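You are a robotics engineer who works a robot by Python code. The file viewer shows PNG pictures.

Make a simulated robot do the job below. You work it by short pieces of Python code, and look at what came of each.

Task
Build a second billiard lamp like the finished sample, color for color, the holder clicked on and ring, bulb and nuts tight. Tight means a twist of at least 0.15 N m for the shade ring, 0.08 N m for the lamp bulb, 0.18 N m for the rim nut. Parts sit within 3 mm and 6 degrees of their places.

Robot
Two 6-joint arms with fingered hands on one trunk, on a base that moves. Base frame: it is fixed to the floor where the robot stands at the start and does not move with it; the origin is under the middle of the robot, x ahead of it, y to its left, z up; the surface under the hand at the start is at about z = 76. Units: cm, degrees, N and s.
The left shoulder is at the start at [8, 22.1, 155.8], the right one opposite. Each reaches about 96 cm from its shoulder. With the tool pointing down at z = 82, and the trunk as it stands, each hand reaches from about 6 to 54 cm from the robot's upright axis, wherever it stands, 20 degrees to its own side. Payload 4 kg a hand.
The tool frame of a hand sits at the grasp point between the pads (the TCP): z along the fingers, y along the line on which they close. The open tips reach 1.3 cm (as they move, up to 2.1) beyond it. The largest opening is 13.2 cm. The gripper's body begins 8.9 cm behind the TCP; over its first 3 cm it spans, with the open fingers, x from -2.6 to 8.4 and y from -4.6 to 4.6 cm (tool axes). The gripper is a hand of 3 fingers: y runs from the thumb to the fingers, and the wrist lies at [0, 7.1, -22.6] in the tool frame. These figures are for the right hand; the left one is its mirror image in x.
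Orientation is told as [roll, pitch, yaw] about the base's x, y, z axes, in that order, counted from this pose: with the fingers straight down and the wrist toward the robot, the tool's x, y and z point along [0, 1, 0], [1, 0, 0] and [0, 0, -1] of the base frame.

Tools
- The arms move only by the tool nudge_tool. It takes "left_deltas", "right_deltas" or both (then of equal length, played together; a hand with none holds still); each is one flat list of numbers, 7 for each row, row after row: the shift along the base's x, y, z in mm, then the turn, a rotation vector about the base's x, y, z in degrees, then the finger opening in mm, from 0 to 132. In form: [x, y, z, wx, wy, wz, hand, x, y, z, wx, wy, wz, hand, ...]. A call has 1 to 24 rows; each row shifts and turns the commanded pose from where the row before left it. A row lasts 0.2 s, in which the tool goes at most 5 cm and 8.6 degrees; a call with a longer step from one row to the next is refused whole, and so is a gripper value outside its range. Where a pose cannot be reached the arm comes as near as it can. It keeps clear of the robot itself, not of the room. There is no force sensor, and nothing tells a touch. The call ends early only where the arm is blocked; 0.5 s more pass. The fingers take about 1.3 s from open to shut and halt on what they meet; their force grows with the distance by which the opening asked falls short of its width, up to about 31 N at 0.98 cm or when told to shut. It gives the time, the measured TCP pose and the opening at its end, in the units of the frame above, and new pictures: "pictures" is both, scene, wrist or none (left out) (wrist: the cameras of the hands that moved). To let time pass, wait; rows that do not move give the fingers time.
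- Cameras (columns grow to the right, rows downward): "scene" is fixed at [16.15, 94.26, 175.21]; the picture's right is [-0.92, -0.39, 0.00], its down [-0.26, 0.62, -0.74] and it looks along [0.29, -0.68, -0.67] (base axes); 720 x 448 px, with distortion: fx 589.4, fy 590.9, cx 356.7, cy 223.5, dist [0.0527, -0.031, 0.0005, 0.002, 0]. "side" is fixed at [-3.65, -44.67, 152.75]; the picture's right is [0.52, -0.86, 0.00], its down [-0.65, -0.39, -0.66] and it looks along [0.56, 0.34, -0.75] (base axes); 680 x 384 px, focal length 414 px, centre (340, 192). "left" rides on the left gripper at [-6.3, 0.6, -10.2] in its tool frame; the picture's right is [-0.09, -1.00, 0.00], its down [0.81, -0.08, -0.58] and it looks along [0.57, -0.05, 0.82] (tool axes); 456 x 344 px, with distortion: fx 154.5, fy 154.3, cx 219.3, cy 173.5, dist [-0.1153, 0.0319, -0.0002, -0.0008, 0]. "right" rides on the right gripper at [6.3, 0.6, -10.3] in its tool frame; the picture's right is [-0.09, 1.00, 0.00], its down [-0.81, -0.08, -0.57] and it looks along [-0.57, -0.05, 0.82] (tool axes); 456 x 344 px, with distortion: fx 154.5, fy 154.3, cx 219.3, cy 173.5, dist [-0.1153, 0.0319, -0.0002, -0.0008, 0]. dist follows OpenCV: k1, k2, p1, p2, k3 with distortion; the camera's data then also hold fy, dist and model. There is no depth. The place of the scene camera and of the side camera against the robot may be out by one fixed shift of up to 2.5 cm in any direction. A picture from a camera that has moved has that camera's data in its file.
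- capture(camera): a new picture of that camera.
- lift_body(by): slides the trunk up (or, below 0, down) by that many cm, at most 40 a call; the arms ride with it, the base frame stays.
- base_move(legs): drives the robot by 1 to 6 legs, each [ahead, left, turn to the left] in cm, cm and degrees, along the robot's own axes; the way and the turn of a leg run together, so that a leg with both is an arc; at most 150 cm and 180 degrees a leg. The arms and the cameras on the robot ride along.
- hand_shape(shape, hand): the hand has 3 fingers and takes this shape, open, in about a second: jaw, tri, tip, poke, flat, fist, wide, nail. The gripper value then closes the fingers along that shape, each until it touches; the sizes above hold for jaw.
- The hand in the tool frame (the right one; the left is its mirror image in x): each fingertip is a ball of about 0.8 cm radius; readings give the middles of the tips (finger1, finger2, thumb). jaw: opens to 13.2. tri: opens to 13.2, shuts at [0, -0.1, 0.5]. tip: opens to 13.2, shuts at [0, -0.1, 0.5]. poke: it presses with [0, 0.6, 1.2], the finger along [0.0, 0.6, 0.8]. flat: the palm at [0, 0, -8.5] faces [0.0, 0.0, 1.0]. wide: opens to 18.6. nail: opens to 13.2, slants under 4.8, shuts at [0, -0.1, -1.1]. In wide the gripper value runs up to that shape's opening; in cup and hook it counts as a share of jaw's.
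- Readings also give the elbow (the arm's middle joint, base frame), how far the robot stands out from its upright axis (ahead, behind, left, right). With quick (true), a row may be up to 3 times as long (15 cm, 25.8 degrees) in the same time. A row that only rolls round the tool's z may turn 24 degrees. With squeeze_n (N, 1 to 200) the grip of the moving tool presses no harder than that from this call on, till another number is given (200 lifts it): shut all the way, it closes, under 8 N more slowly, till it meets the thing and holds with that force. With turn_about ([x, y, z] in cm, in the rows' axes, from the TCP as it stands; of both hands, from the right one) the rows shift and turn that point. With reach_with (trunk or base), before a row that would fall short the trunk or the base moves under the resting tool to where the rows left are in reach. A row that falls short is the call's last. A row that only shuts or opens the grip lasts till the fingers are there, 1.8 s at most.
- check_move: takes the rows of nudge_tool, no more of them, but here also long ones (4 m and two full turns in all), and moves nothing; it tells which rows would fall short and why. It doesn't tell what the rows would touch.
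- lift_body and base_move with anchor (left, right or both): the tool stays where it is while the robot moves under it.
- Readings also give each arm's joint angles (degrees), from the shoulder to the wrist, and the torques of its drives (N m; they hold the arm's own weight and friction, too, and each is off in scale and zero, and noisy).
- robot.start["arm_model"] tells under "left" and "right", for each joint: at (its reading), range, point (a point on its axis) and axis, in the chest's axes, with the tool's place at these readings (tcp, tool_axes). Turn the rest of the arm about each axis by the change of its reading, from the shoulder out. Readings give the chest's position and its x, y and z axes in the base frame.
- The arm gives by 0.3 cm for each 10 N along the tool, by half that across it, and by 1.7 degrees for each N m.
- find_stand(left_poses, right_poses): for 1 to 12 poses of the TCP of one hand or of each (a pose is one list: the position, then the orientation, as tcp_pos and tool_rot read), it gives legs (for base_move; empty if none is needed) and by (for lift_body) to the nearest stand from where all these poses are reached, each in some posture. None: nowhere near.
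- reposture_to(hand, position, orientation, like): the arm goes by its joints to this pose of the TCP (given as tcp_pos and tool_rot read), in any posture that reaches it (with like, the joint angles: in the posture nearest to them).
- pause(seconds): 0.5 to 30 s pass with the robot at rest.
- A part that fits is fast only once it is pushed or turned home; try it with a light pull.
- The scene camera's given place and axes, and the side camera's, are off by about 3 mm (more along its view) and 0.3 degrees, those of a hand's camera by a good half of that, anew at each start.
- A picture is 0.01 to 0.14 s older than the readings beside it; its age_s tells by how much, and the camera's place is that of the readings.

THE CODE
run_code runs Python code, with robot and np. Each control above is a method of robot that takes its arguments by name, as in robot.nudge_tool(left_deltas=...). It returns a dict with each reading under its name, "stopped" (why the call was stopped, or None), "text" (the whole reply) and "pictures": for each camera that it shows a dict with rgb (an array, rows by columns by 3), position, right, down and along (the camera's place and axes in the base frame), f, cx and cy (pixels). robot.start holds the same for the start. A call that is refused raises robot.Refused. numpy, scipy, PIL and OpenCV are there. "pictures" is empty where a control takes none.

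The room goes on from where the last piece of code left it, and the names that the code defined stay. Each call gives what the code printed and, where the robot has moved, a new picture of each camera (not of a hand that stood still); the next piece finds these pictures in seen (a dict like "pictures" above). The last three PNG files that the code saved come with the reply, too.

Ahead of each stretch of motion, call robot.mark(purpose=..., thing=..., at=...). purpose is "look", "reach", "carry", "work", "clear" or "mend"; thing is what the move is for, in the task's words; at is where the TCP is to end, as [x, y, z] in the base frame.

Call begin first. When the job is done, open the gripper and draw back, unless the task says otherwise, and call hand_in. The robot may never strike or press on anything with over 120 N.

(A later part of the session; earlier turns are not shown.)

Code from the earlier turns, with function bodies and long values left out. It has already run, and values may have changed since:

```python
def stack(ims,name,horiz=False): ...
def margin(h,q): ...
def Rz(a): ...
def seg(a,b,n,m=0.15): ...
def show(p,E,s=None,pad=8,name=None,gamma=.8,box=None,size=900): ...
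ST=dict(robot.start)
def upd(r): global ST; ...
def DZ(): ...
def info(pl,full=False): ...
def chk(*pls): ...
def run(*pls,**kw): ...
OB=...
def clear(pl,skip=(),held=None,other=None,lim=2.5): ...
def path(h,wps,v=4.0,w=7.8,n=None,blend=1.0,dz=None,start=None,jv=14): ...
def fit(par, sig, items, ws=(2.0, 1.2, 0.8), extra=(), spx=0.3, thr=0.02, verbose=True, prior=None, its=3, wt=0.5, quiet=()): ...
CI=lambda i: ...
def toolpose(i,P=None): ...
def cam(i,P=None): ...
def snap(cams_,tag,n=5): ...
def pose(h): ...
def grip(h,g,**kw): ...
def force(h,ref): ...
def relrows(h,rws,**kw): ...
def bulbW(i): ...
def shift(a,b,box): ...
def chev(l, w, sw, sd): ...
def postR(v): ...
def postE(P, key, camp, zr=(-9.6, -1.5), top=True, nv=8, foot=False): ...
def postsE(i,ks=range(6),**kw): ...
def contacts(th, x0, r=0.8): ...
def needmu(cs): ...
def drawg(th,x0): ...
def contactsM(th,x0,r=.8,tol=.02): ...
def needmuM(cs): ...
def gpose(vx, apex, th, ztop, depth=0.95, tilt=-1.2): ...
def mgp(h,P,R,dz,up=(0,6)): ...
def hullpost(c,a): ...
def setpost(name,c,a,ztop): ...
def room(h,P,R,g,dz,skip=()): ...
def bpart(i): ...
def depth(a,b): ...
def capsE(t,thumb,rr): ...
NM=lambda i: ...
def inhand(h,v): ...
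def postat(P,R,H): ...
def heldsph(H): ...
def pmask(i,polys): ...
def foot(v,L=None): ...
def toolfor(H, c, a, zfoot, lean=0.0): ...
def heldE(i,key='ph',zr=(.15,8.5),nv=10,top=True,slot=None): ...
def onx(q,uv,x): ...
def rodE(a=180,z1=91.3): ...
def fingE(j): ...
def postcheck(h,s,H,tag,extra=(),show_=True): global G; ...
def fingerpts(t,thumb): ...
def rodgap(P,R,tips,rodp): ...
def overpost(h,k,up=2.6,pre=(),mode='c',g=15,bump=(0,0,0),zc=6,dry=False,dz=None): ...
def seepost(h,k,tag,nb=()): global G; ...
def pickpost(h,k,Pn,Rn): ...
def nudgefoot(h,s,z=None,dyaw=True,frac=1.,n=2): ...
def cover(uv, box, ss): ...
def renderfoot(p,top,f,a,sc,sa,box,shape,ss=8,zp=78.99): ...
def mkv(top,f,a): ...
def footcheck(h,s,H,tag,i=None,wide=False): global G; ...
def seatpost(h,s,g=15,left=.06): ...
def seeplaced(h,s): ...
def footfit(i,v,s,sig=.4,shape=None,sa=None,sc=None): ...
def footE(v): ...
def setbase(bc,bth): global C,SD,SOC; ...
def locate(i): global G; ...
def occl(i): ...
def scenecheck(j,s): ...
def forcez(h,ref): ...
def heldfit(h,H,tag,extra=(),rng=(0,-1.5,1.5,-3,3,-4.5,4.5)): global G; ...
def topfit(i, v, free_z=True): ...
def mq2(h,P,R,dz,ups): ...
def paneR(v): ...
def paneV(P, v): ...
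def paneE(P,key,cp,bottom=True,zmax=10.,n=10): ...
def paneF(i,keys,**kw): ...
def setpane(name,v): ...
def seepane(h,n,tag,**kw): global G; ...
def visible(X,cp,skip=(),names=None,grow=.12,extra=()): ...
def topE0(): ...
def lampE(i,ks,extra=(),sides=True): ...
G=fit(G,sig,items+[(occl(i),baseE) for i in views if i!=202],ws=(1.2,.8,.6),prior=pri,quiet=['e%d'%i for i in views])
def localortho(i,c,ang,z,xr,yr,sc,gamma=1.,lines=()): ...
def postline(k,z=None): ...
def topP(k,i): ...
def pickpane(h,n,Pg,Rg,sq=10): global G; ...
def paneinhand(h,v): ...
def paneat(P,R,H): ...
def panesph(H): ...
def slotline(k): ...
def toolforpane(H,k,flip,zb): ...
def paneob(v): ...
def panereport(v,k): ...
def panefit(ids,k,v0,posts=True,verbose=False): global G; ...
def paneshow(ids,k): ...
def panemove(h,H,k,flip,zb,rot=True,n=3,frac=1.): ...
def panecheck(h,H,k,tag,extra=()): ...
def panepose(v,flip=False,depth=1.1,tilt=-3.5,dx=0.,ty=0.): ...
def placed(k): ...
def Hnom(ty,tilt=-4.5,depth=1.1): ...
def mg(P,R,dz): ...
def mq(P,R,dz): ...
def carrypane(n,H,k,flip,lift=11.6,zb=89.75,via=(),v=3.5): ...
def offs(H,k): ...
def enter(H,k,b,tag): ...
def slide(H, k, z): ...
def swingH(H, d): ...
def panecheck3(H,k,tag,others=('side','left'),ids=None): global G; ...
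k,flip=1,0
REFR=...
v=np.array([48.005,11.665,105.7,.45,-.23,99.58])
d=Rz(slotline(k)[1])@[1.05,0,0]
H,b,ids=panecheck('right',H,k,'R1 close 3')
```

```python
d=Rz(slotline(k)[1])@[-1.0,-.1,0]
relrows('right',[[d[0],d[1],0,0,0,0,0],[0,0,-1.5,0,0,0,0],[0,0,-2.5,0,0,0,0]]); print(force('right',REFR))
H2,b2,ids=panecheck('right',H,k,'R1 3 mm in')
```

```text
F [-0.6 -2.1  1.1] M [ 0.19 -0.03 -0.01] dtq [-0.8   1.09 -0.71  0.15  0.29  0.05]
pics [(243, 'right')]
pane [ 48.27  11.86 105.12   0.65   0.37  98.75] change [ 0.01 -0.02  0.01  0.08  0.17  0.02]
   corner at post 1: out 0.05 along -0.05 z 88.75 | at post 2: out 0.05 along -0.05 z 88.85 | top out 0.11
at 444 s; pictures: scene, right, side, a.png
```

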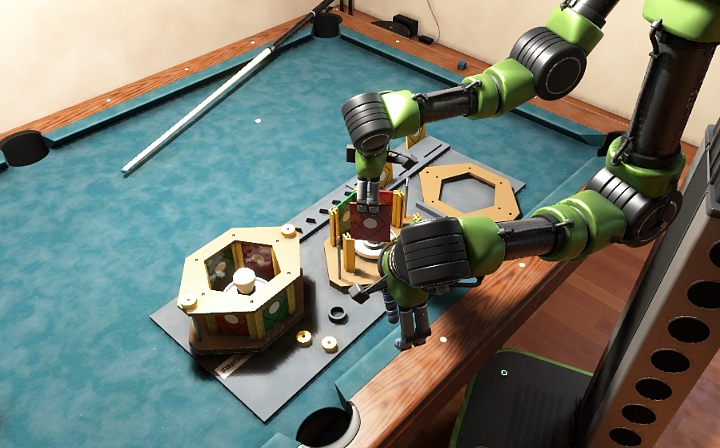

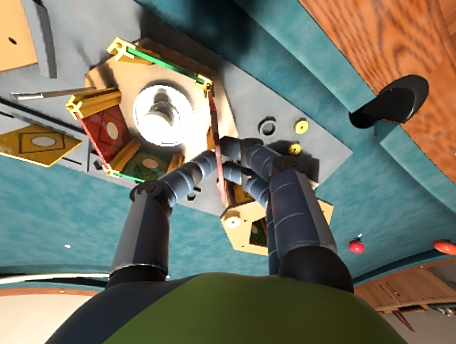

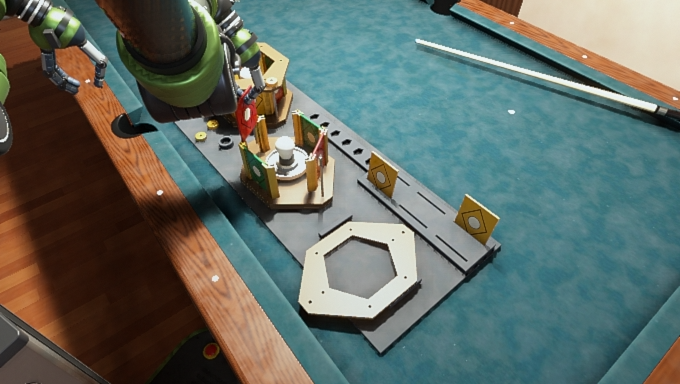

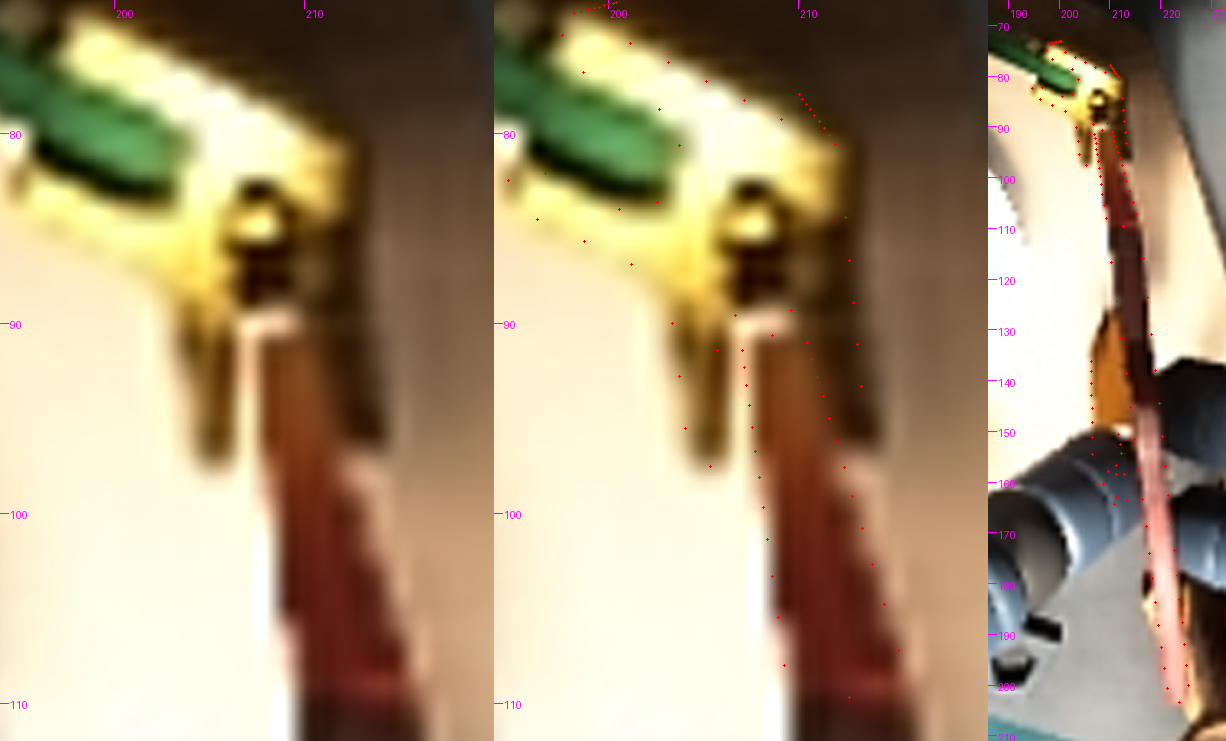

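```python
d=Rz(slotline(k)[1])@[-.4,.6,0]
relrows('right',[[d[0],d[1],-2,0,0,0,0],[0,0,-3,0,0,0,0]]); print(force('right',REFR)); z=paneat(*pose('right'),H2)[5]-G['nh']; print(z)
if forcez('right',REFR)<3 and z<88.45: print(slide(H2,k,z))
```

```text
F [-0.8 -1.4  1.8] M [ 0.11 -0.05  0.01] dtq [-0.34  0.41 -0.79  0.12  0.26  0.07]
88.20196908424406
F [-0.8 -1.2  1.6] M [ 0.08 -0.06  0.05] dtq [-0.16  0.48 -0.71  0.12  0.23  0.09]
F [-1.  -0.7  0.8] M [ 0.15 -0.11  0.03] dtq [ 0.03  1.79 -1.58 -0.04  0.11  0.04] [ 48.29  11.77 105.17   0.75   0.43  89.34]
F [-2.5 -1.2  5.3] M [ 0.14 -0.21  0.03] dtq [ 0.47  1.06 -3.02  0.04  0.52  0.13] [ 48.28  11.69 105.17   0.75   0.43  88.87]
True
at 448 s; pictures: scene, right, side
```

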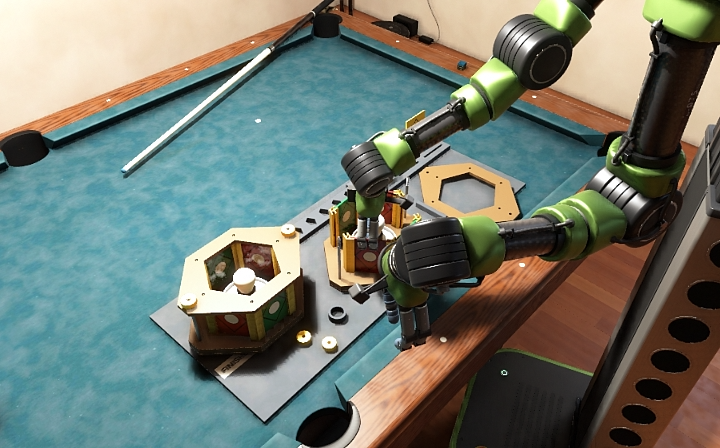

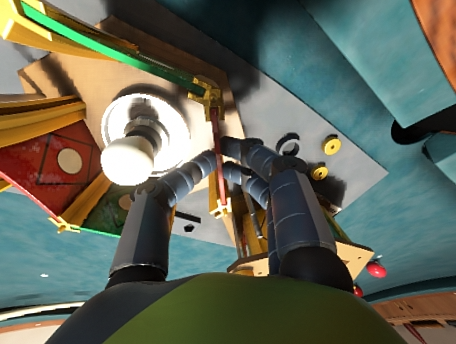

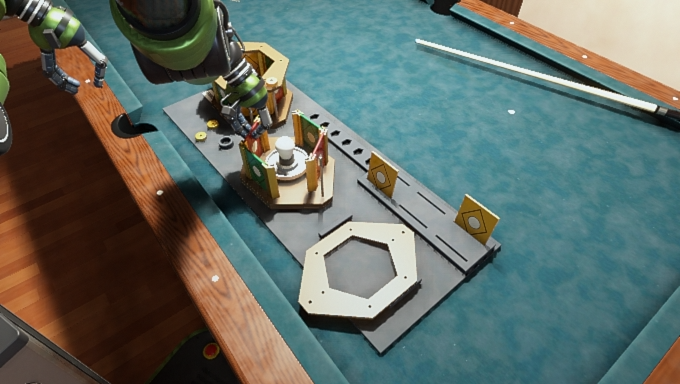

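```python
setpane('w1',placed(1))
for ty in (0,4,8):
    Pg,Rg=panepose(G['nY1'],flip=True,ty=ty); print(ty,[(dz,mq(Pg,Rg,dz)) for dz in (-5,-4.5,-4,-3.5,-3)],[mq(*toolforpane(Hnom(ty),3,0,zb),-4.2) for zb in (91,89,79)])
Pg,Rg=panepose(G['nY1'],flip=True,ty=3); up=paneR(G['nY1'])@[0,0,1.]
P,R=pose('right'); Ph=Pg+[0,0,4.5]
pl=path('right',[(P+[0,0,4.8],R,20,'c',2.),(Ph,Rg,20,'h',None,[1.5,0,4.5])],v=4,start=(P,R,np.array(ST['right_joint angles']),20)); info(pl,True); clear(pl)
```

```text
0 [(-5, (5, 31)), (-4.5, (6, 28)), (-4, (9, 24)), (-3.5, (12, 19)), (-3, None)] [(10, 112), (10, 109), (14, 94)]
4 [(-5, (4, 35)), (-4.5, (5, 32)), (-4, (7, 29)), (-3.5, (9, 25)), (-3, (12, 21))] [(9, 113), (9, 110), (12, 95)]
8 [(-5, (3, 37)), (-4.5, (5, 35)), (-4, (6, 32)), (-3.5, (8, 29)), (-3, (10, 25))] [(8, 113), (8, 111), (9, 95)]
right 21 rows; max step 38.3 mm 7.7 deg min margin 6 max dq 6 end q [   0.   38.    0.   31.   16. -109.   18.] max tilt 4
   [48.5 11.6 88.1] [  0.  -4. 105.] 20 [-45.  36.   0.  32. -30. -88. -53.]
   [48.5 11.6 88.6] [  0.  -4. 105.] 20 [-45.  35.   0.  35. -30. -90. -54.]
   [48.5 11.6 90.1] [  0.  -4. 105.] 20 [-45.  33.   0.  41. -30. -93. -56.]
   [48.7 11.4 92. ] [  0.  -4. 104.] 20 [-45.  31.   0.  47. -31. -98. -59.]
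   [49.8  9.8 93.7] [  1.  -2. 101.] 20 [ -43.   32.    0.   49.  -31. -102.  -59.]
   [51.9  7.  94.9] [ 2.  0. 94.] 20 [ -39.   34.    0.   47.  -32. -105.  -58.]
   [54.   3.9 95.8] [ 3.  2. 87.] 20 [ -35.   36.    0.   44.  -32. -108.  -55.]
   [55.9  1.  96.1] [ 3.  2. 79.] 20 [ -31.   38.    0.   41.  -30. -109.  -51.]
   [57.4 -1.3 96.1] [ 2.  1. 72.] 20 [ -28.   40.    0.   38.  -28. -109.  -47.]
   [58.7 -3.3 95.9] [ 2.  0. 64.] 20 [ -25.   40.    0.   37.  -25. -109.  -42.]
   [59.6 -5.1 95.6] [ 1. -1. 57.] 20 [ -22.   41.    0.   35.  -21. -109.  -36.]
   [60.2 -6.7 95.3] [ 1. -2. 49.] 20 [ -19.   41.    0.   34.  -18. -109.  -31.]
   [60.6 -8.2 94.9] [ 1. -3. 42.] 20 [ -17.   42.    0.   34.  -15. -109.  -25.]
   [60.8 -9.7 94.5] [ 1. -4. 34.] 20 [ -15.   41.    0.   33.  -11. -109.  -20.]
   [ 60.8 -11.2  93.9] [ 2. -4. 26.] 20 [ -12.   41.    0.   33.   -7. -109.  -15.]
   [ 60.6 -12.6  93.4] [ 2. -4. 19.] 20 [ -10.   41.    0.   32.   -3. -109.   -9.]
   [ 60.2 -13.9  92.8] [ 3. -3. 11.] 20 [  -8.   40.    0.   32.    0. -109.   -4.]
   [ 59.6 -15.2  92.2] [ 3. -2.  3.] 20 [  -6.   40.    0.   31.    4. -109.    2.]
   [ 58.9 -16.4  91.6] [ 3. -1. -4.] 20 [  -4.   39.    0.   31.    8. -109.    7.]
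   [ 58.1 -17.5  91. ] [  3.   1. -12.] 20 [  -2.   39.    0.   31.   12. -109.   12.]
   [ 57.4 -18.2  90.7] [  3.   2. -17.] 20 [  -0.   38.    0.   31.   15. -109.   16.]
   [ 57.2 -18.5  90.5] [  3.   3. -19.] 20 [   0.   38.    0.   31.   16. -109.   18.]
  clear right {'bulb2': (1.3, 'finger', 0), 's2': (1.9, 'finger', 0), 's1': (1.3, 'finger', 0), 'w1': (0.7, 'finger', 0)}
at 448 s; pictures: none, as the robot has not moved
```

```python
robot.mark(purpose='clear',thing='red pane',at=[48.5,11.6,92.8])
grip('right',20)
robot.mark(purpose='reach',thing='yellow pane',at=[float(x) for x in Pg])
P,R=pose('right')
pl=path('right',[(P+[0,0,4.8],R,20,'c',2.),(Ph,Rg,20,'h',None,[1.5,0,4.5])],v=4); chk(pl)
if run(pl): Pg,Rg=seepane('right','Y1','Y1 hover',flip=True,ty=3); print(ST['right_joint angles'],DZ())
```

```text
right width 2.01 tips [[1.21, 1.83, 0.5], [-1.16, 1.82, 0.51], [0.03, -1.87, 0.37]] tcp [48.38, 11.78, 87.92] [0.2, -4.3, 104.7]
every row is in reach
right fingertips at the last pose, as now bent (base frame): [[59.3, -18.1, 90.1], [58.5, -20.3, 90.0], [55.4, -18.0, 90.3]]
  right at [ 57.04 -18.75  90.62] [2.7, 3.0, -19.2] err [-0.17 -0.25  0.1 ] [-0.3  0.1 -0. ] w 2.07
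pics [(244, 'right')]
n,med: 56:0.15
   nY1 [ 5.746e+01 -1.856e+01  1.611e+02  1.000e-02 -6.060e+00  8.665e+01] +- [0.02 0.04 0.17 0.1  0.22 0.04]
to go (tool) [0.   0.31 4.64] [ 0.1 -0.4  0.1]
[0.4, 36.8, 0.0, 33.1, 15.8, -110.0, 17.8] 0.12999999999999545
at 455 s; pictures: scene, right, side, a.png
```

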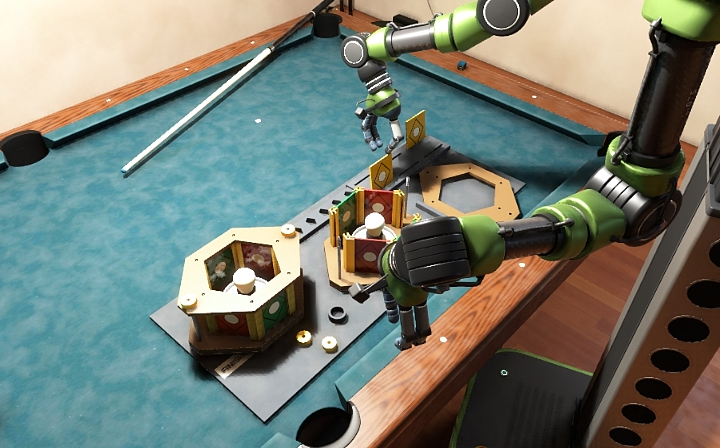

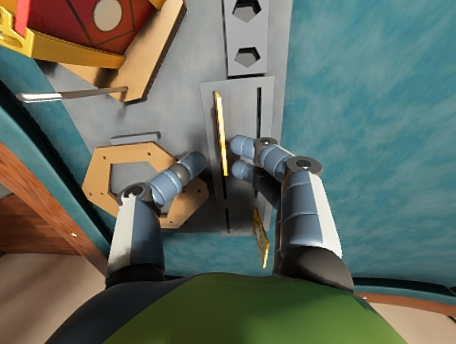

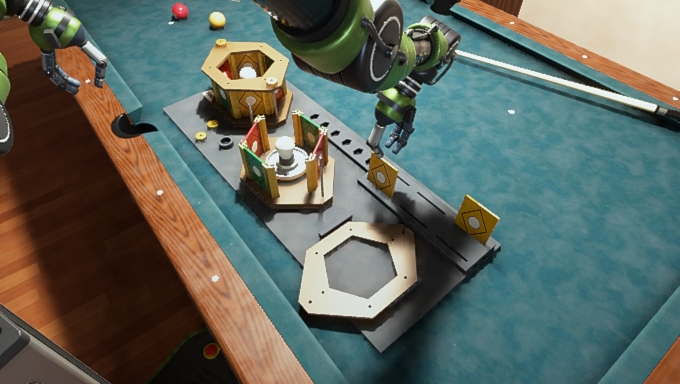

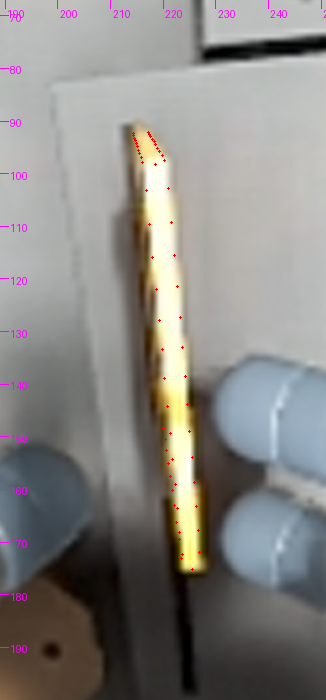

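```python
print((Pg-pose('right')[0]).round(2))
r=upd(robot.lift_body(by=-4.2)); P,R=pose('right'); print(r.get('stopped'),DZ(),P,(Pg-P).round(2),mq(Pg,Rg,DZ()))
d=(Pg-P)*10
if np.linalg.norm(d)<10:
    relrows('right',[[d[0]*.7,d[1]*.7,d[2],0,0,0,20]]); grip('right',0,squeeze_n=7)
    i,=snap(['right'],'Y1 gripped'); locate(i); OB.pop('Y1',None)
    Q=fit(G,{'nY1':[.12,.12,1,.1,1.,.04]},[(CI(i),paneF(i,['nY1'],bottom=False,zmax=8.5))],ws=(1.5,1.,.8))
    show(cam(i),paneF(i,['nY1'],bottom=False,zmax=8.5)(Q),size=700,pad=25,name='b.png')
    H=paneinhand('right',Q['nY1']); cur=np.degrees(np.arctan2(H[1][1,2],-H[1][2,2])); print(H[0].round(2),cur,ST['right_joint angles'])
    k,flip=3,0; Hs=swingH(H,4.0-cur)
    P,R=pose('right'); up=paneR(G['nY1'])@[0,0,1.]; Pt,Rt=toolforpane(Hs,k,flip,89.6)
    wps=[(P+up*1.7,R,0,'c',1.6),(Pt+[0,0,2.6],Rt,0,'h',3.5,[4,-7,4.5]),(Pt,Rt,0,'c',1.3)]
    pl=path('right',wps); info(pl,True); clear(pl,held=panesph(H))
```

```text
[ 0.15  0.19 -4.65]
None -4.090000000000003 [ 57.15 -18.58  86.53] [ 0.11  0.07 -0.51] (7, 30)
  right width 0.12 tips [[1.17, 0.71, 0.54], [-1.21, 0.66, 0.55], [0.04, -0.93, 0.46]] tcp [57.28, -18.64, 86.0] [2.7, 3.0, -19.2]
pics [(245, 'right')]
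n,med: 39:0.13
   nY1 [ 5.7350e+01 -1.8450e+01  1.6097e+02  1.0000e-02 -5.8300e+00  8.6660e+01] +- [0.01 0.03 0.16 0.1  0.17 0.04]
[ 0.23  0.01 -0.65] 2.901144362939896 [0.3, 38.4, 0.0, 29.1, 15.6, -107.6, 17.2]
right 22 rows; max step 33.1 mm 7.4 deg min margin 3 max dq 9 end q [-28.  -2.   0. 112.   8. -74. 162.] max tilt 6
   [ 57.2 -18.6  86. ] [  3.   3. -19.] 0 [   0.   39.    0.   29.   16. -108.   17.]
   [ 57.3 -18.6  86.4] [  3.   3. -19.] 0 [   0.   38.    0.   31.   16. -109.   18.]
   [ 57.6 -18.7  87.4] [  3.   2. -21.] 0 [   0.   37.    0.   36.   17. -111.   20.]
   [ 58.5 -18.9  88.4] [  2.   1. -25.] 0 [   1.   35.    0.   40.   19. -112.   25.]
   [ 59.6 -19.2  89.3] [  2.  -1. -33.] 0 [   1.   34.    0.   44.   22. -111.   33.]
   [ 60.4 -19.3  90.4] [  1.  -2. -40.] 0 [   2.   33.    0.   49.   25. -110.   40.]
   [ 60.9 -19.5  91.5] [  1.  -3. -47.] 0 [   2.   31.    0.   53.   28. -109.   48.]
   [ 61.1 -19.5  92.7] [  1.  -4. -55.] 0 [   2.   30.    0.   58.   30. -108.   56.]
   [ 60.9 -19.4  94. ] [  1.  -4. -62.] 0 [   3.   28.    0.   63.   33. -108.   65.]
   [ 60.2 -19.1  95.2] [  0.  -3. -69.] 0 [   3.   26.    0.   68.   35. -107.   73.]
   [ 59.1 -18.7  96.4] [ -1.  -3. -77.] 0 [   2.   23.    0.   74.   37. -106.   82.]
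   [ 57.7 -18.   97.6] [ -2.  -3. -84.] 0 [   2.   21.    0.   80.   38. -105.   91.]
   [ 56.2 -17.   98.7] [ -3.  -3. -91.] 0 [   1.   18.    0.   86.   38. -103.  101.]
   [ 54.8 -15.7  99.6] [ -3.  -4. -99.] 0 [  -1.   15.    0.   92.   36. -100.  110.]
   [ 53.6 -14.  100.4] [  -3.   -5. -106.] 0 [ -4.  12.   0.  97.  34. -97. 119.]
   [ 52.3 -11.7 101.1] [  -2.   -5. -113.] 0 [ -7.  10.   0. 102.  30. -93. 128.]
   [ 50.7  -9.1 101.6] [  -0.   -5. -120.] 0 [-12.   7.   0. 106.  25. -88. 137.]
   [ 48.8  -6.5 101.7] [   1.   -5. -126.] 0 [-17.   4.   0. 110.  19. -84. 147.]
   [ 46.5  -4.  101.6] [   2.   -5. -131.] 0 [-23.   1.   0. 113.  14. -81. 155.]
   [ 44.9  -2.5 101.1] [   3.   -4. -134.] 0 [-27.  -1.   0. 114.   9. -79. 161.]
   [ 44.3  -2.  100.1] [   3.   -4. -135.] 0 [-28.  -2.   0. 113.   8. -76. 163.]
   [44.3 -2.  99.2] [   3.   -4. -135.] 0 [-28.  -2.   0. 112.   8. -75. 162.]
   [44.3 -2.  98.9] [   3.   -4. -135.] 0 [-28.  -2.   0. 112.   8. -74. 162.]
  clear right {'tray': (-0.1, 'held', 0), 'prack': (-1.2, 'held', 0), 'postrack': (1.9, 'held', 3), 'rodR': (1.1, 'held', 16), 's4pin': (0.3, 'held', 22), 's3pin': (0.4, 'held', 22), 's4': (0.4, 'held', 22), 's3': (0.4, 'held', 22), 'w4': (1.2, 'held', 22), 'w2': (1.2, 'held', 22)}
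at 458 s; pictures: scene, right, left, side, b.png
```

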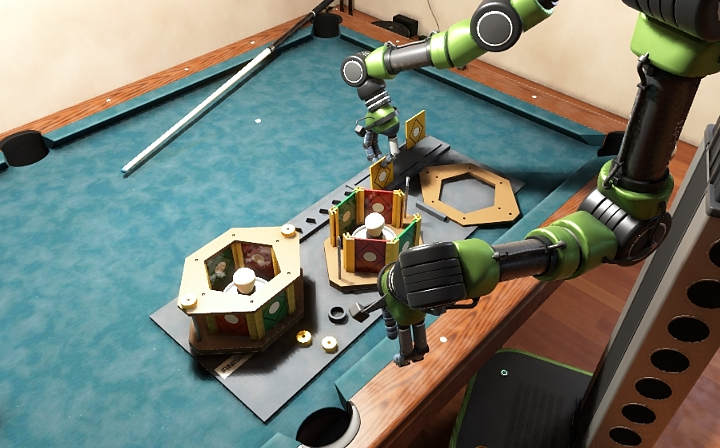

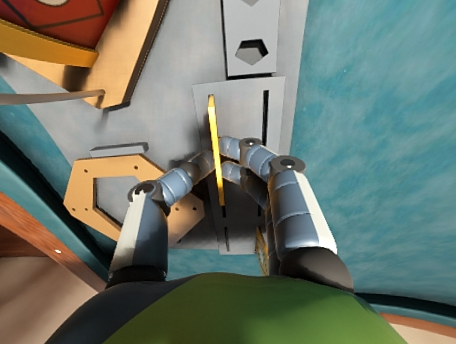

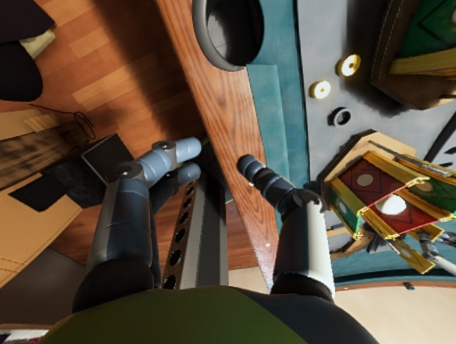

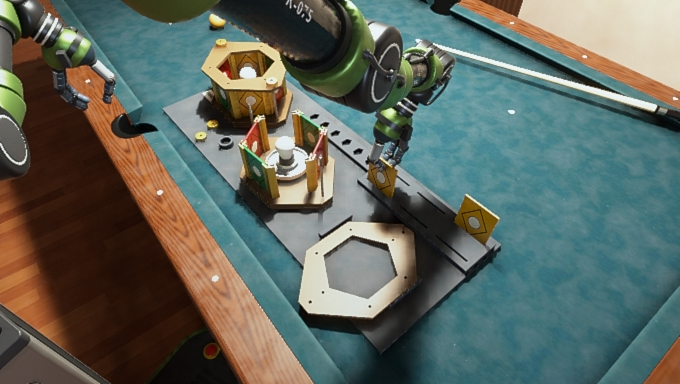

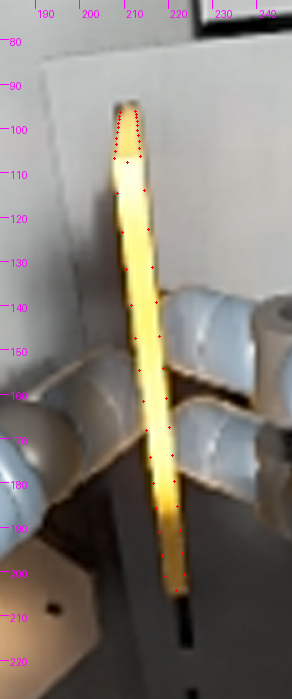

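```python
wps=[(P+up*2.1,R,0,'c',1.3),(Pt+[0,0,3.3],Rt,0,'h',3.5,[4,-7,5.2]),(Pt,Rt,0,'c',1.4)]
pl=path('right',wps); info(pl); clear(pl,held=panesph(H)); chk(pl)
print([(paneV(G,paneat(pl['P'][j],pl['R'][j],H))[1::2].mean(0)).round(2) for j in range(5)])
robot.mark(purpose='carry',thing='yellow pane',at=[float(x) for x in toolforpane(Hs,k,flip,79)[0]])
if np.nanmin([margin('right',q) for q in pl['q']])>1.9 and run(pl,squeeze_n=10):
    REFR=dict(ST); H,b,ids=panecheck('right',Hs,k,'Y1 hover over slots')
```

```text
right 23 rows; max step 33.5 mm 7.5 deg min margin 2 max dq 9 end q [-28.  -2.   0. 112.   8. -74. 162.] max tilt 6
  clear right {'tray': (-0.1, 'held', 0), 'prack': (-1.2, 'held', 0), 'postrack': (2.1, 'held', 3), 'rodR': (2.0, 'held', 16), 's4pin': (0.3, 'held', 23), 's3pin': (0.4, 'held', 23), 's4': (0.4, 'held', 23), 's3': (0.4, 'held', 23), 'w4': (1.2, 'held', 23), 'w2': (1.2, 'held', 23)}
every row is in reach
right fingertips at the last pose, as now bent (base frame): [[44.7, -3.3, 98.4], [43.0, -1.6, 98.3], [45.0, -1.3, 98.4]]
[array([ 56.4 , -18.12,  76.76]), array([ 56.43, -18.13,  77.09]), array([ 56.58, -18.18,  77.99]), array([ 57.36, -18.4 ,  79.04]), array([ 58.76, -18.8 ,  79.95])]
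  right at [44.44 -1.92 99.01] [2.7, -4.0, -134.8] err [0.1  0.06 0.13] [0.1 0.1 0.1] w 0.02
pics [(246, 'right')]
pane [ 4.4630e+01 -2.2300e+00 -1.3373e+02  1.1000e-01  9.1000e-01  9.9700e+01] change [ 0.16 -0.14  1.11  0.33  0.99  0.03]
   corner at post 3: out -0.09 along 0.21 z 89.74 | at post 4: out -0.24 along 0.21 z 89.76 | top out -0.01
at 464 s; pictures: scene, right, side, a.png
```

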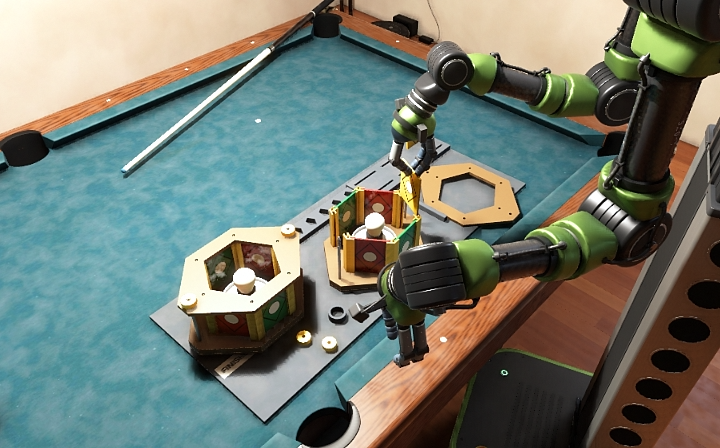

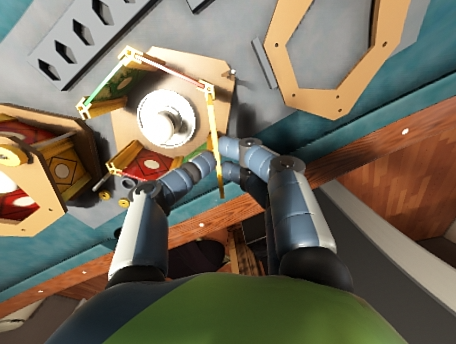

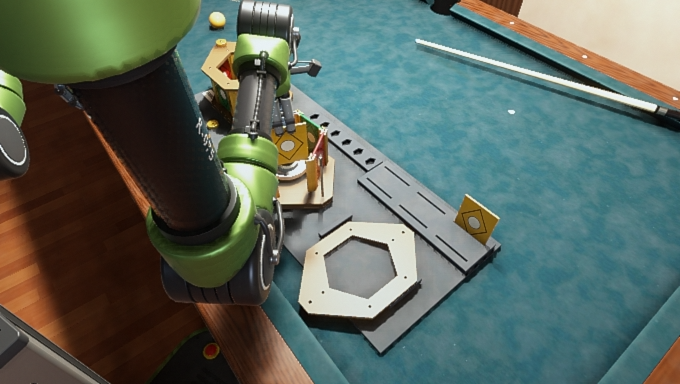

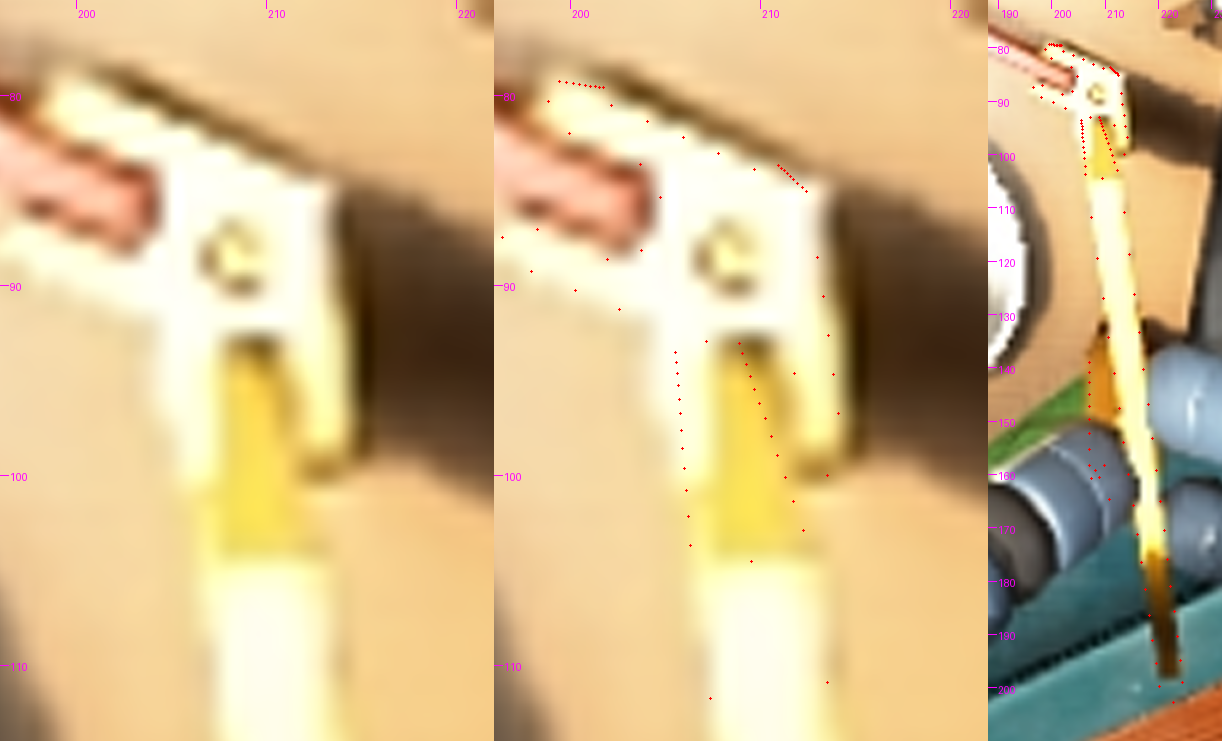

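```python
jj=snap(['side','scene'],'Y1 hover extra'); print(ST['right_fingertips'],ST['right_width'])
G['nq']=paneat(*toolpose(246),Hs); ims=[]
for j in [245,246]+jj:
    if j==245: Q=dict(G); Q['nq']=paneat(*toolpose(245),paneinhand('right',G['nq']))
    else: Q=G
    g0=G['nq']; G['nq']=Q['nq']; E=paneF(j,['nq'],n=8)(Q); G['nq']=g0
    ims.append(show(cam(j),E,size=760,pad=10,gamma=1.3 if j<247 else .8))
stack(ims,'a.png',True)
```

```text
pics [(247, 'side'), (248, 'scene')]
[[1.17, 0.71, 0.54], [-1.21, 0.66, 0.55], [0.04, -0.93, 0.46]] 0.02
at 464 s; pictures: a.png
```

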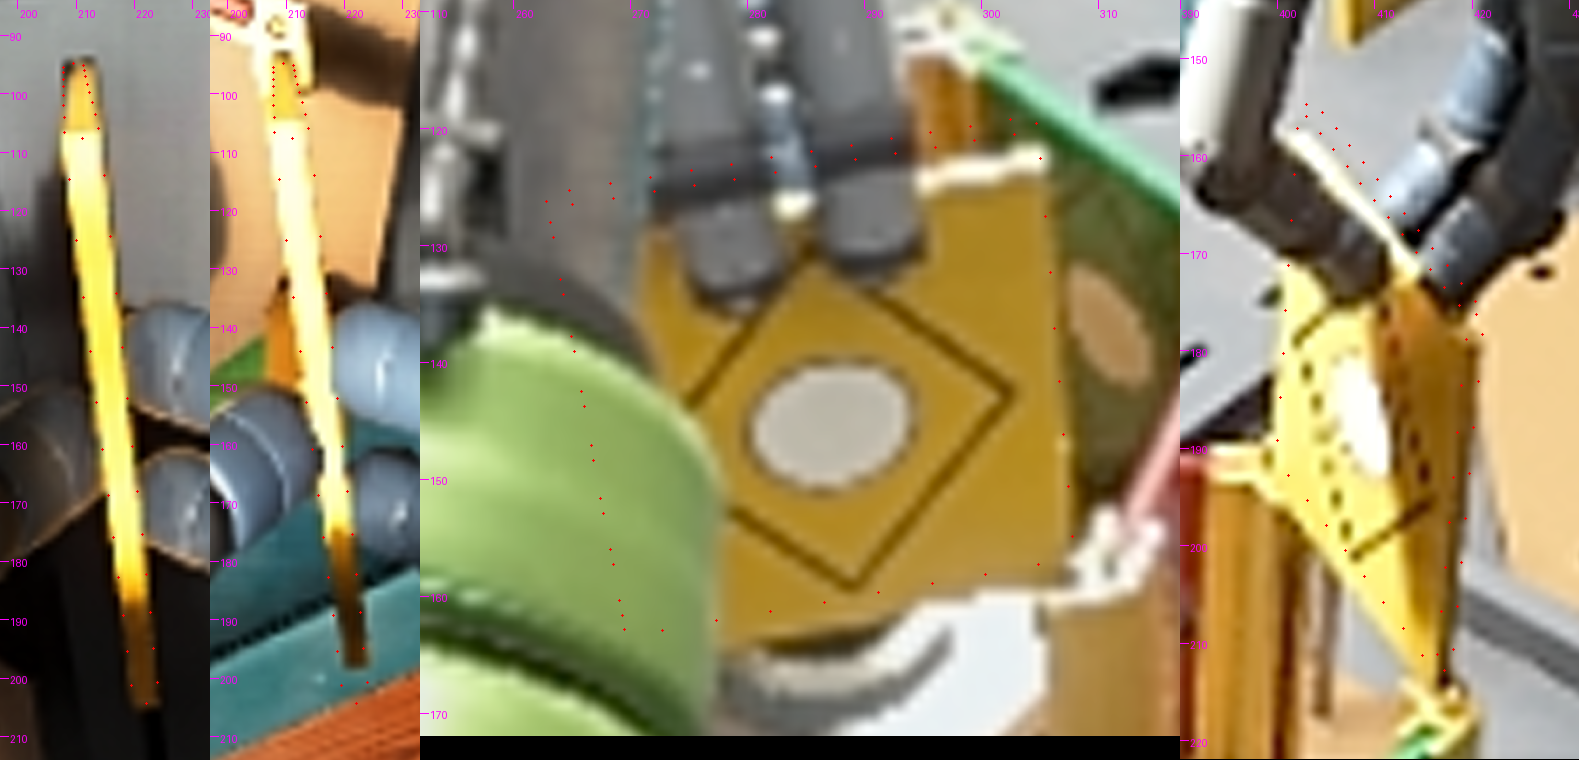

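```python
Hd=(Hs[0]+Hs[1]@[0,0,-.6],Hs[1])
H3,b3,_=panecheck3(Hd,k,'',ids=[246,247,248],sg=(.15,.15,1.,1.,1.5,.3))
import shutil; shutil.copy('a.png','b.png')
v0=G['nq'].copy(); b=panefit([246],k,v0); paneshow([246],k); H=paneinhand('right',G['nq']); print(H[0].round(2),H3[0].round(2)); print(force('right',REFR))
```

```text
n,med: 44:0.10 156:0.25 40:0.12 46:0.26 95:0.39 77:0.14 146:0.27
   nq [  44.55   -2.21 -133.42    0.37   -0.14   99.41] +- [0.02 0.02 0.12 0.27 0.18 0.03]
   e246 [-0.1  -0.04 -0.03 -0.02  0.08 -0.01] +- [0.01 0.01 0.02 0.05 0.05 0.04]
change [ 0.08 -0.12  1.42  0.58 -0.07  0.34]
   corner at post 3: out 0.15 along 0.18 z 89.43 | at post 4: out -0.04 along 0.18 z 89.48 | top out 0.03
pane [  44.6    -2.21 -133.73    0.33   -0.61   99.4 ] change [ 0.05 -0.01 -0.31 -0.04 -0.47 -0.  ]
   corner at post 3: out 0.18 along 0.22 z 89.43 | at post 4: out 0.03 along 0.21 z 89.48 | top out 0.00
[ 0.39  0.02 -0.42] [ 0.35  0.03 -0.42]
F [0. 0. 0.] M [0. 0. 0.] dtq [0. 0. 0. 0. 0. 0.]
at 464 s; pictures: b.png, a.png
```

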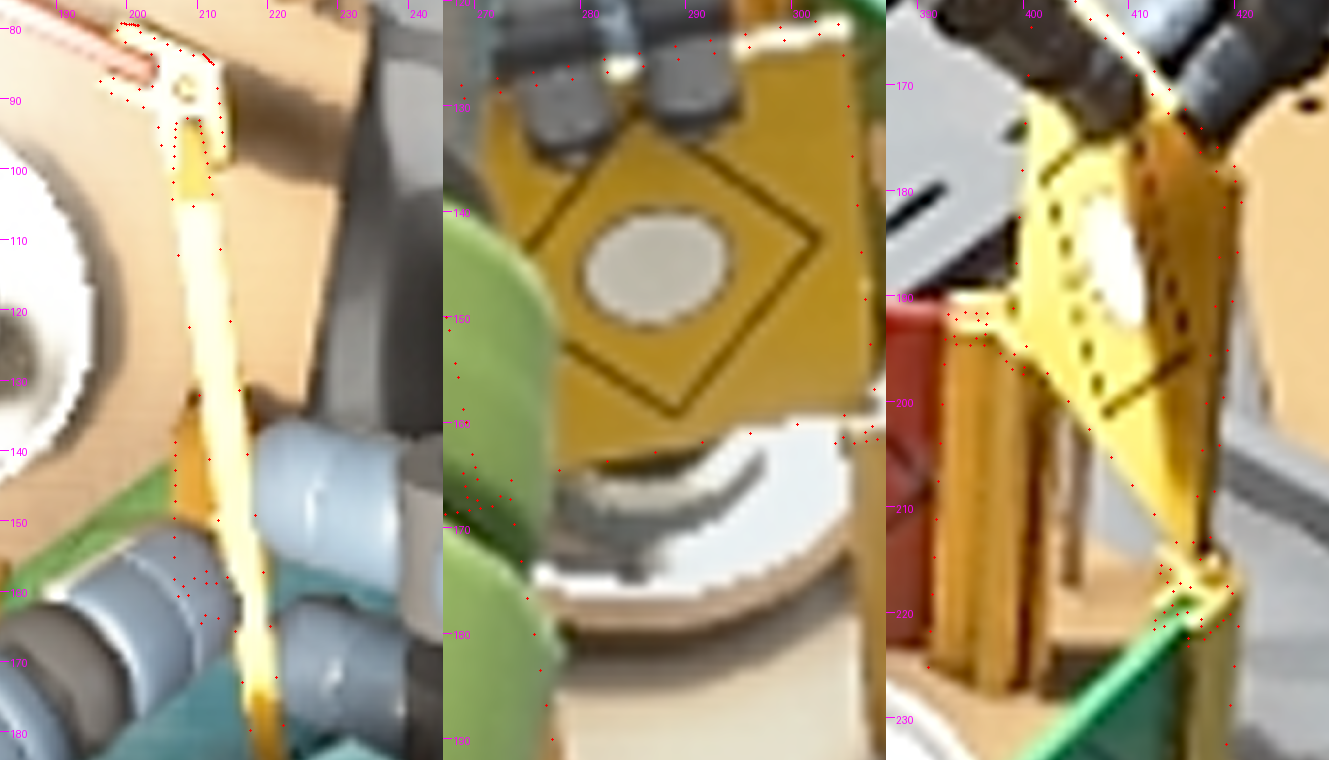

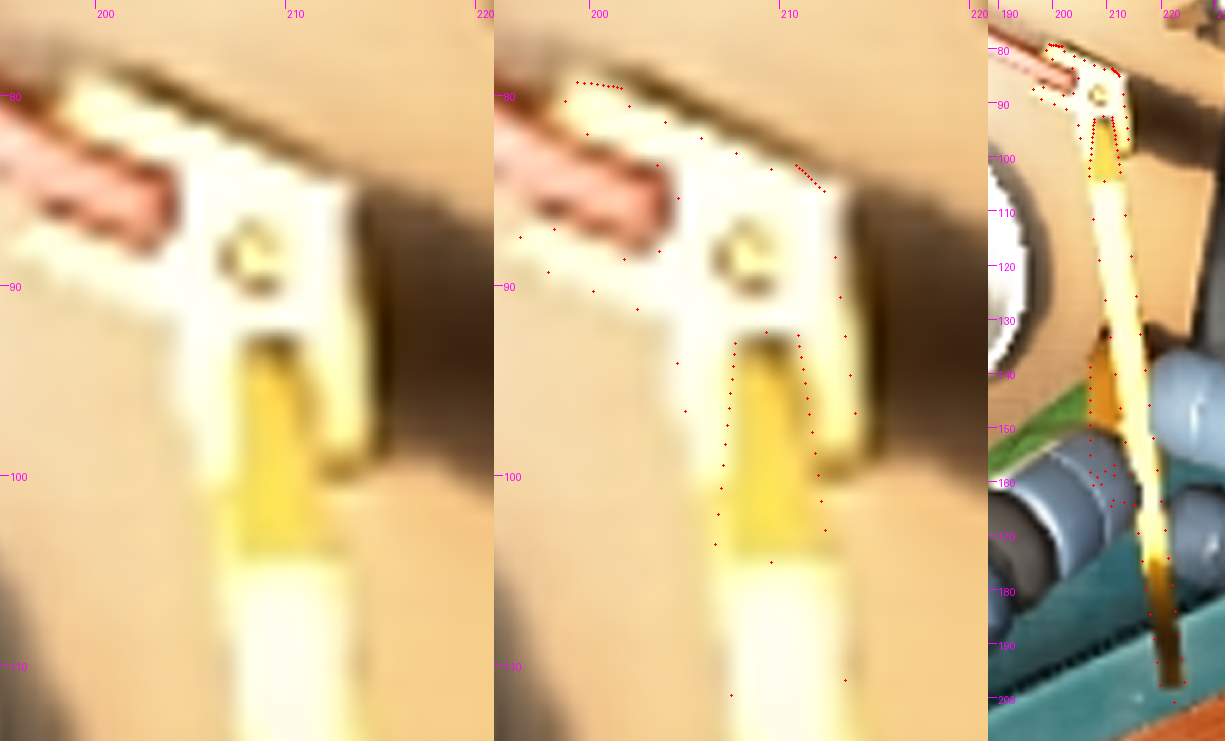

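```python
def endsE(P,key):
    V=paneV(P,P[key]); return np.vstack([seg(V[0],V[4],3,.3),seg(V[2],V[6],3,.3)])
for z0 in (99.3,99.15,99.0):
  for al in (0,):
    G['nq']=np.array([44.6,-2.21,-133.8,.2,-.4,z0]); v0=G['nq'].copy()
    items=[(CI(246),paneF(246,['nq'],n=12)),(CI(246),lambda P:endsE(P,'nq'),2.),(CI(247),paneF(247,['nq'],n=12),.7),(CI(248),paneF(248,['nq'],n=12),.7)]
    Q=fit(G,{'nq':[.15,.15,1.5,1.,2.,.3]},items,ws=(1.5,1.,.8)); panereport(Q['nq'],k)
G['nq']=Q['nq']
stack([show(cam(j),paneF(j,['nq'],n=8)(G),size=760,pad=6,gamma=1.3 if j<247 else .8) for j in (246,247,248)],'a.png',True)
```

```text
n,med: 45:0.17 6:0.12 49:0.51 48:0.24
   nq [  44.57   -2.18 -133.9     0.53   -0.53   99.05] +- [0.01 0.01 0.14 0.21 0.14 0.03]
   corner at post 3: out 0.15 along 0.21 z 89.06 | at post 4: out 0.02 along 0.20 z 89.14 | top out -0.00
n,med: 44:0.23 6:0.12 50:0.26 66:0.27
   nq [  44.55   -2.15 -134.15   -0.39   -0.18   98.9 ] +- [0.01 0.01 0.14 0.21 0.13 0.02]
   corner at post 3: out 0.07 along 0.01 z 88.98 | at post 4: out -0.03 along 0.01 z 88.93 | top out -0.01
n,med: 43:0.24 6:0.14 54:0.29 68:0.22
   nq [  44.55   -2.15 -134.15   -0.45   -0.15   98.89] +- [0.01 0.01 0.14 0.18 0.13 0.02]
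   corner at post 3: out 0.06 along -0.00 z 88.97 | at post 4: out -0.03 along -0.00 z 88.91 | top out -0.01
at 464 s; pictures: a.png
```

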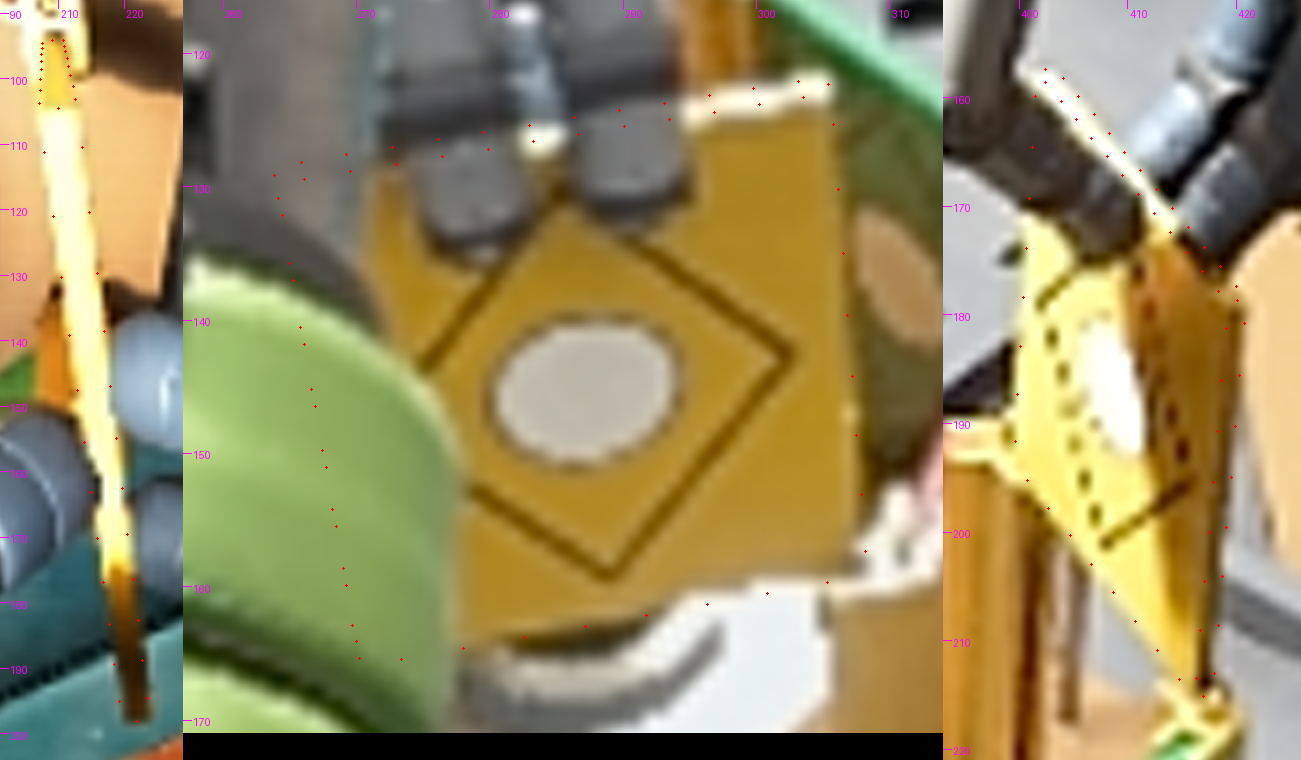

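```python
H=paneinhand('right',np.array([44.555,-2.155,-134.15,-.3,-.18,98.9])); print(H[0])
relrows('right',[[0,0,-1.5,0,0,0,0],[0,0,-2.5,0,0,0,0]]); print(force('right',REFR),pose('right')[0])
ids=snap(['right','side','scene'],'Y1 in'); locate(ids[0])
def fitall(ids,H):
    global G
    G['nq']=paneat(*toolpose(ids[0]),H); v0=G['nq'].copy()
    items=[(CI(ids[0]),paneF(ids[0],['nq'],n=12)),(CI(ids[0]),lambda P:endsE(P,'nq'),2.)]+[(CI(j),paneF(j,['nq'],n=12),.7) for j in ids[1:]]
    G=fit(G,{'nq':[.15,.15,1.5,1.,2.,.3]},items,ws=(1.5,1.,.8)); print('change',(G['nq']-v0).round(2)); b=panereport(G['nq'],k)
    stack([show(cam(j),paneF(j,['nq'],n=8)(G),size=760,pad=6,gamma=1.3 if j==ids[0] else .8) for j in ids],'a.png',True); return paneinhand('right',G['nq']),b
H2,b2=fitall(ids,H)
```

```text
[ 0.29245889 -0.02762189  0.07940609]
F [ 0.2 -0.3 -0.1] M [0.11 0.04 0.1 ] dtq [-0.35  0.08  0.   -0.09 -0.01  0.06] [44.4  -1.93 98.49]
pics [(249, 'right'), (250, 'side'), (251, 'scene')]
n,med: 40:0.22 6:0.19 51:0.28 70:0.18
   nq [ 4.4580e+01 -2.1600e+00 -1.3417e+02 -7.3000e-01 -4.0000e-02  9.8390e+01] +- [0.01 0.01 0.14 0.21 0.13 0.02]
change [-0.    0.01  0.07 -0.43  0.09 -0.04]
   corner at post 3: out 0.02 along -0.02 z 88.50 | at post 4: out -0.07 along -0.03 z 88.39 | top out -0.03
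at 465 s; pictures: scene, right, side, a.png
```

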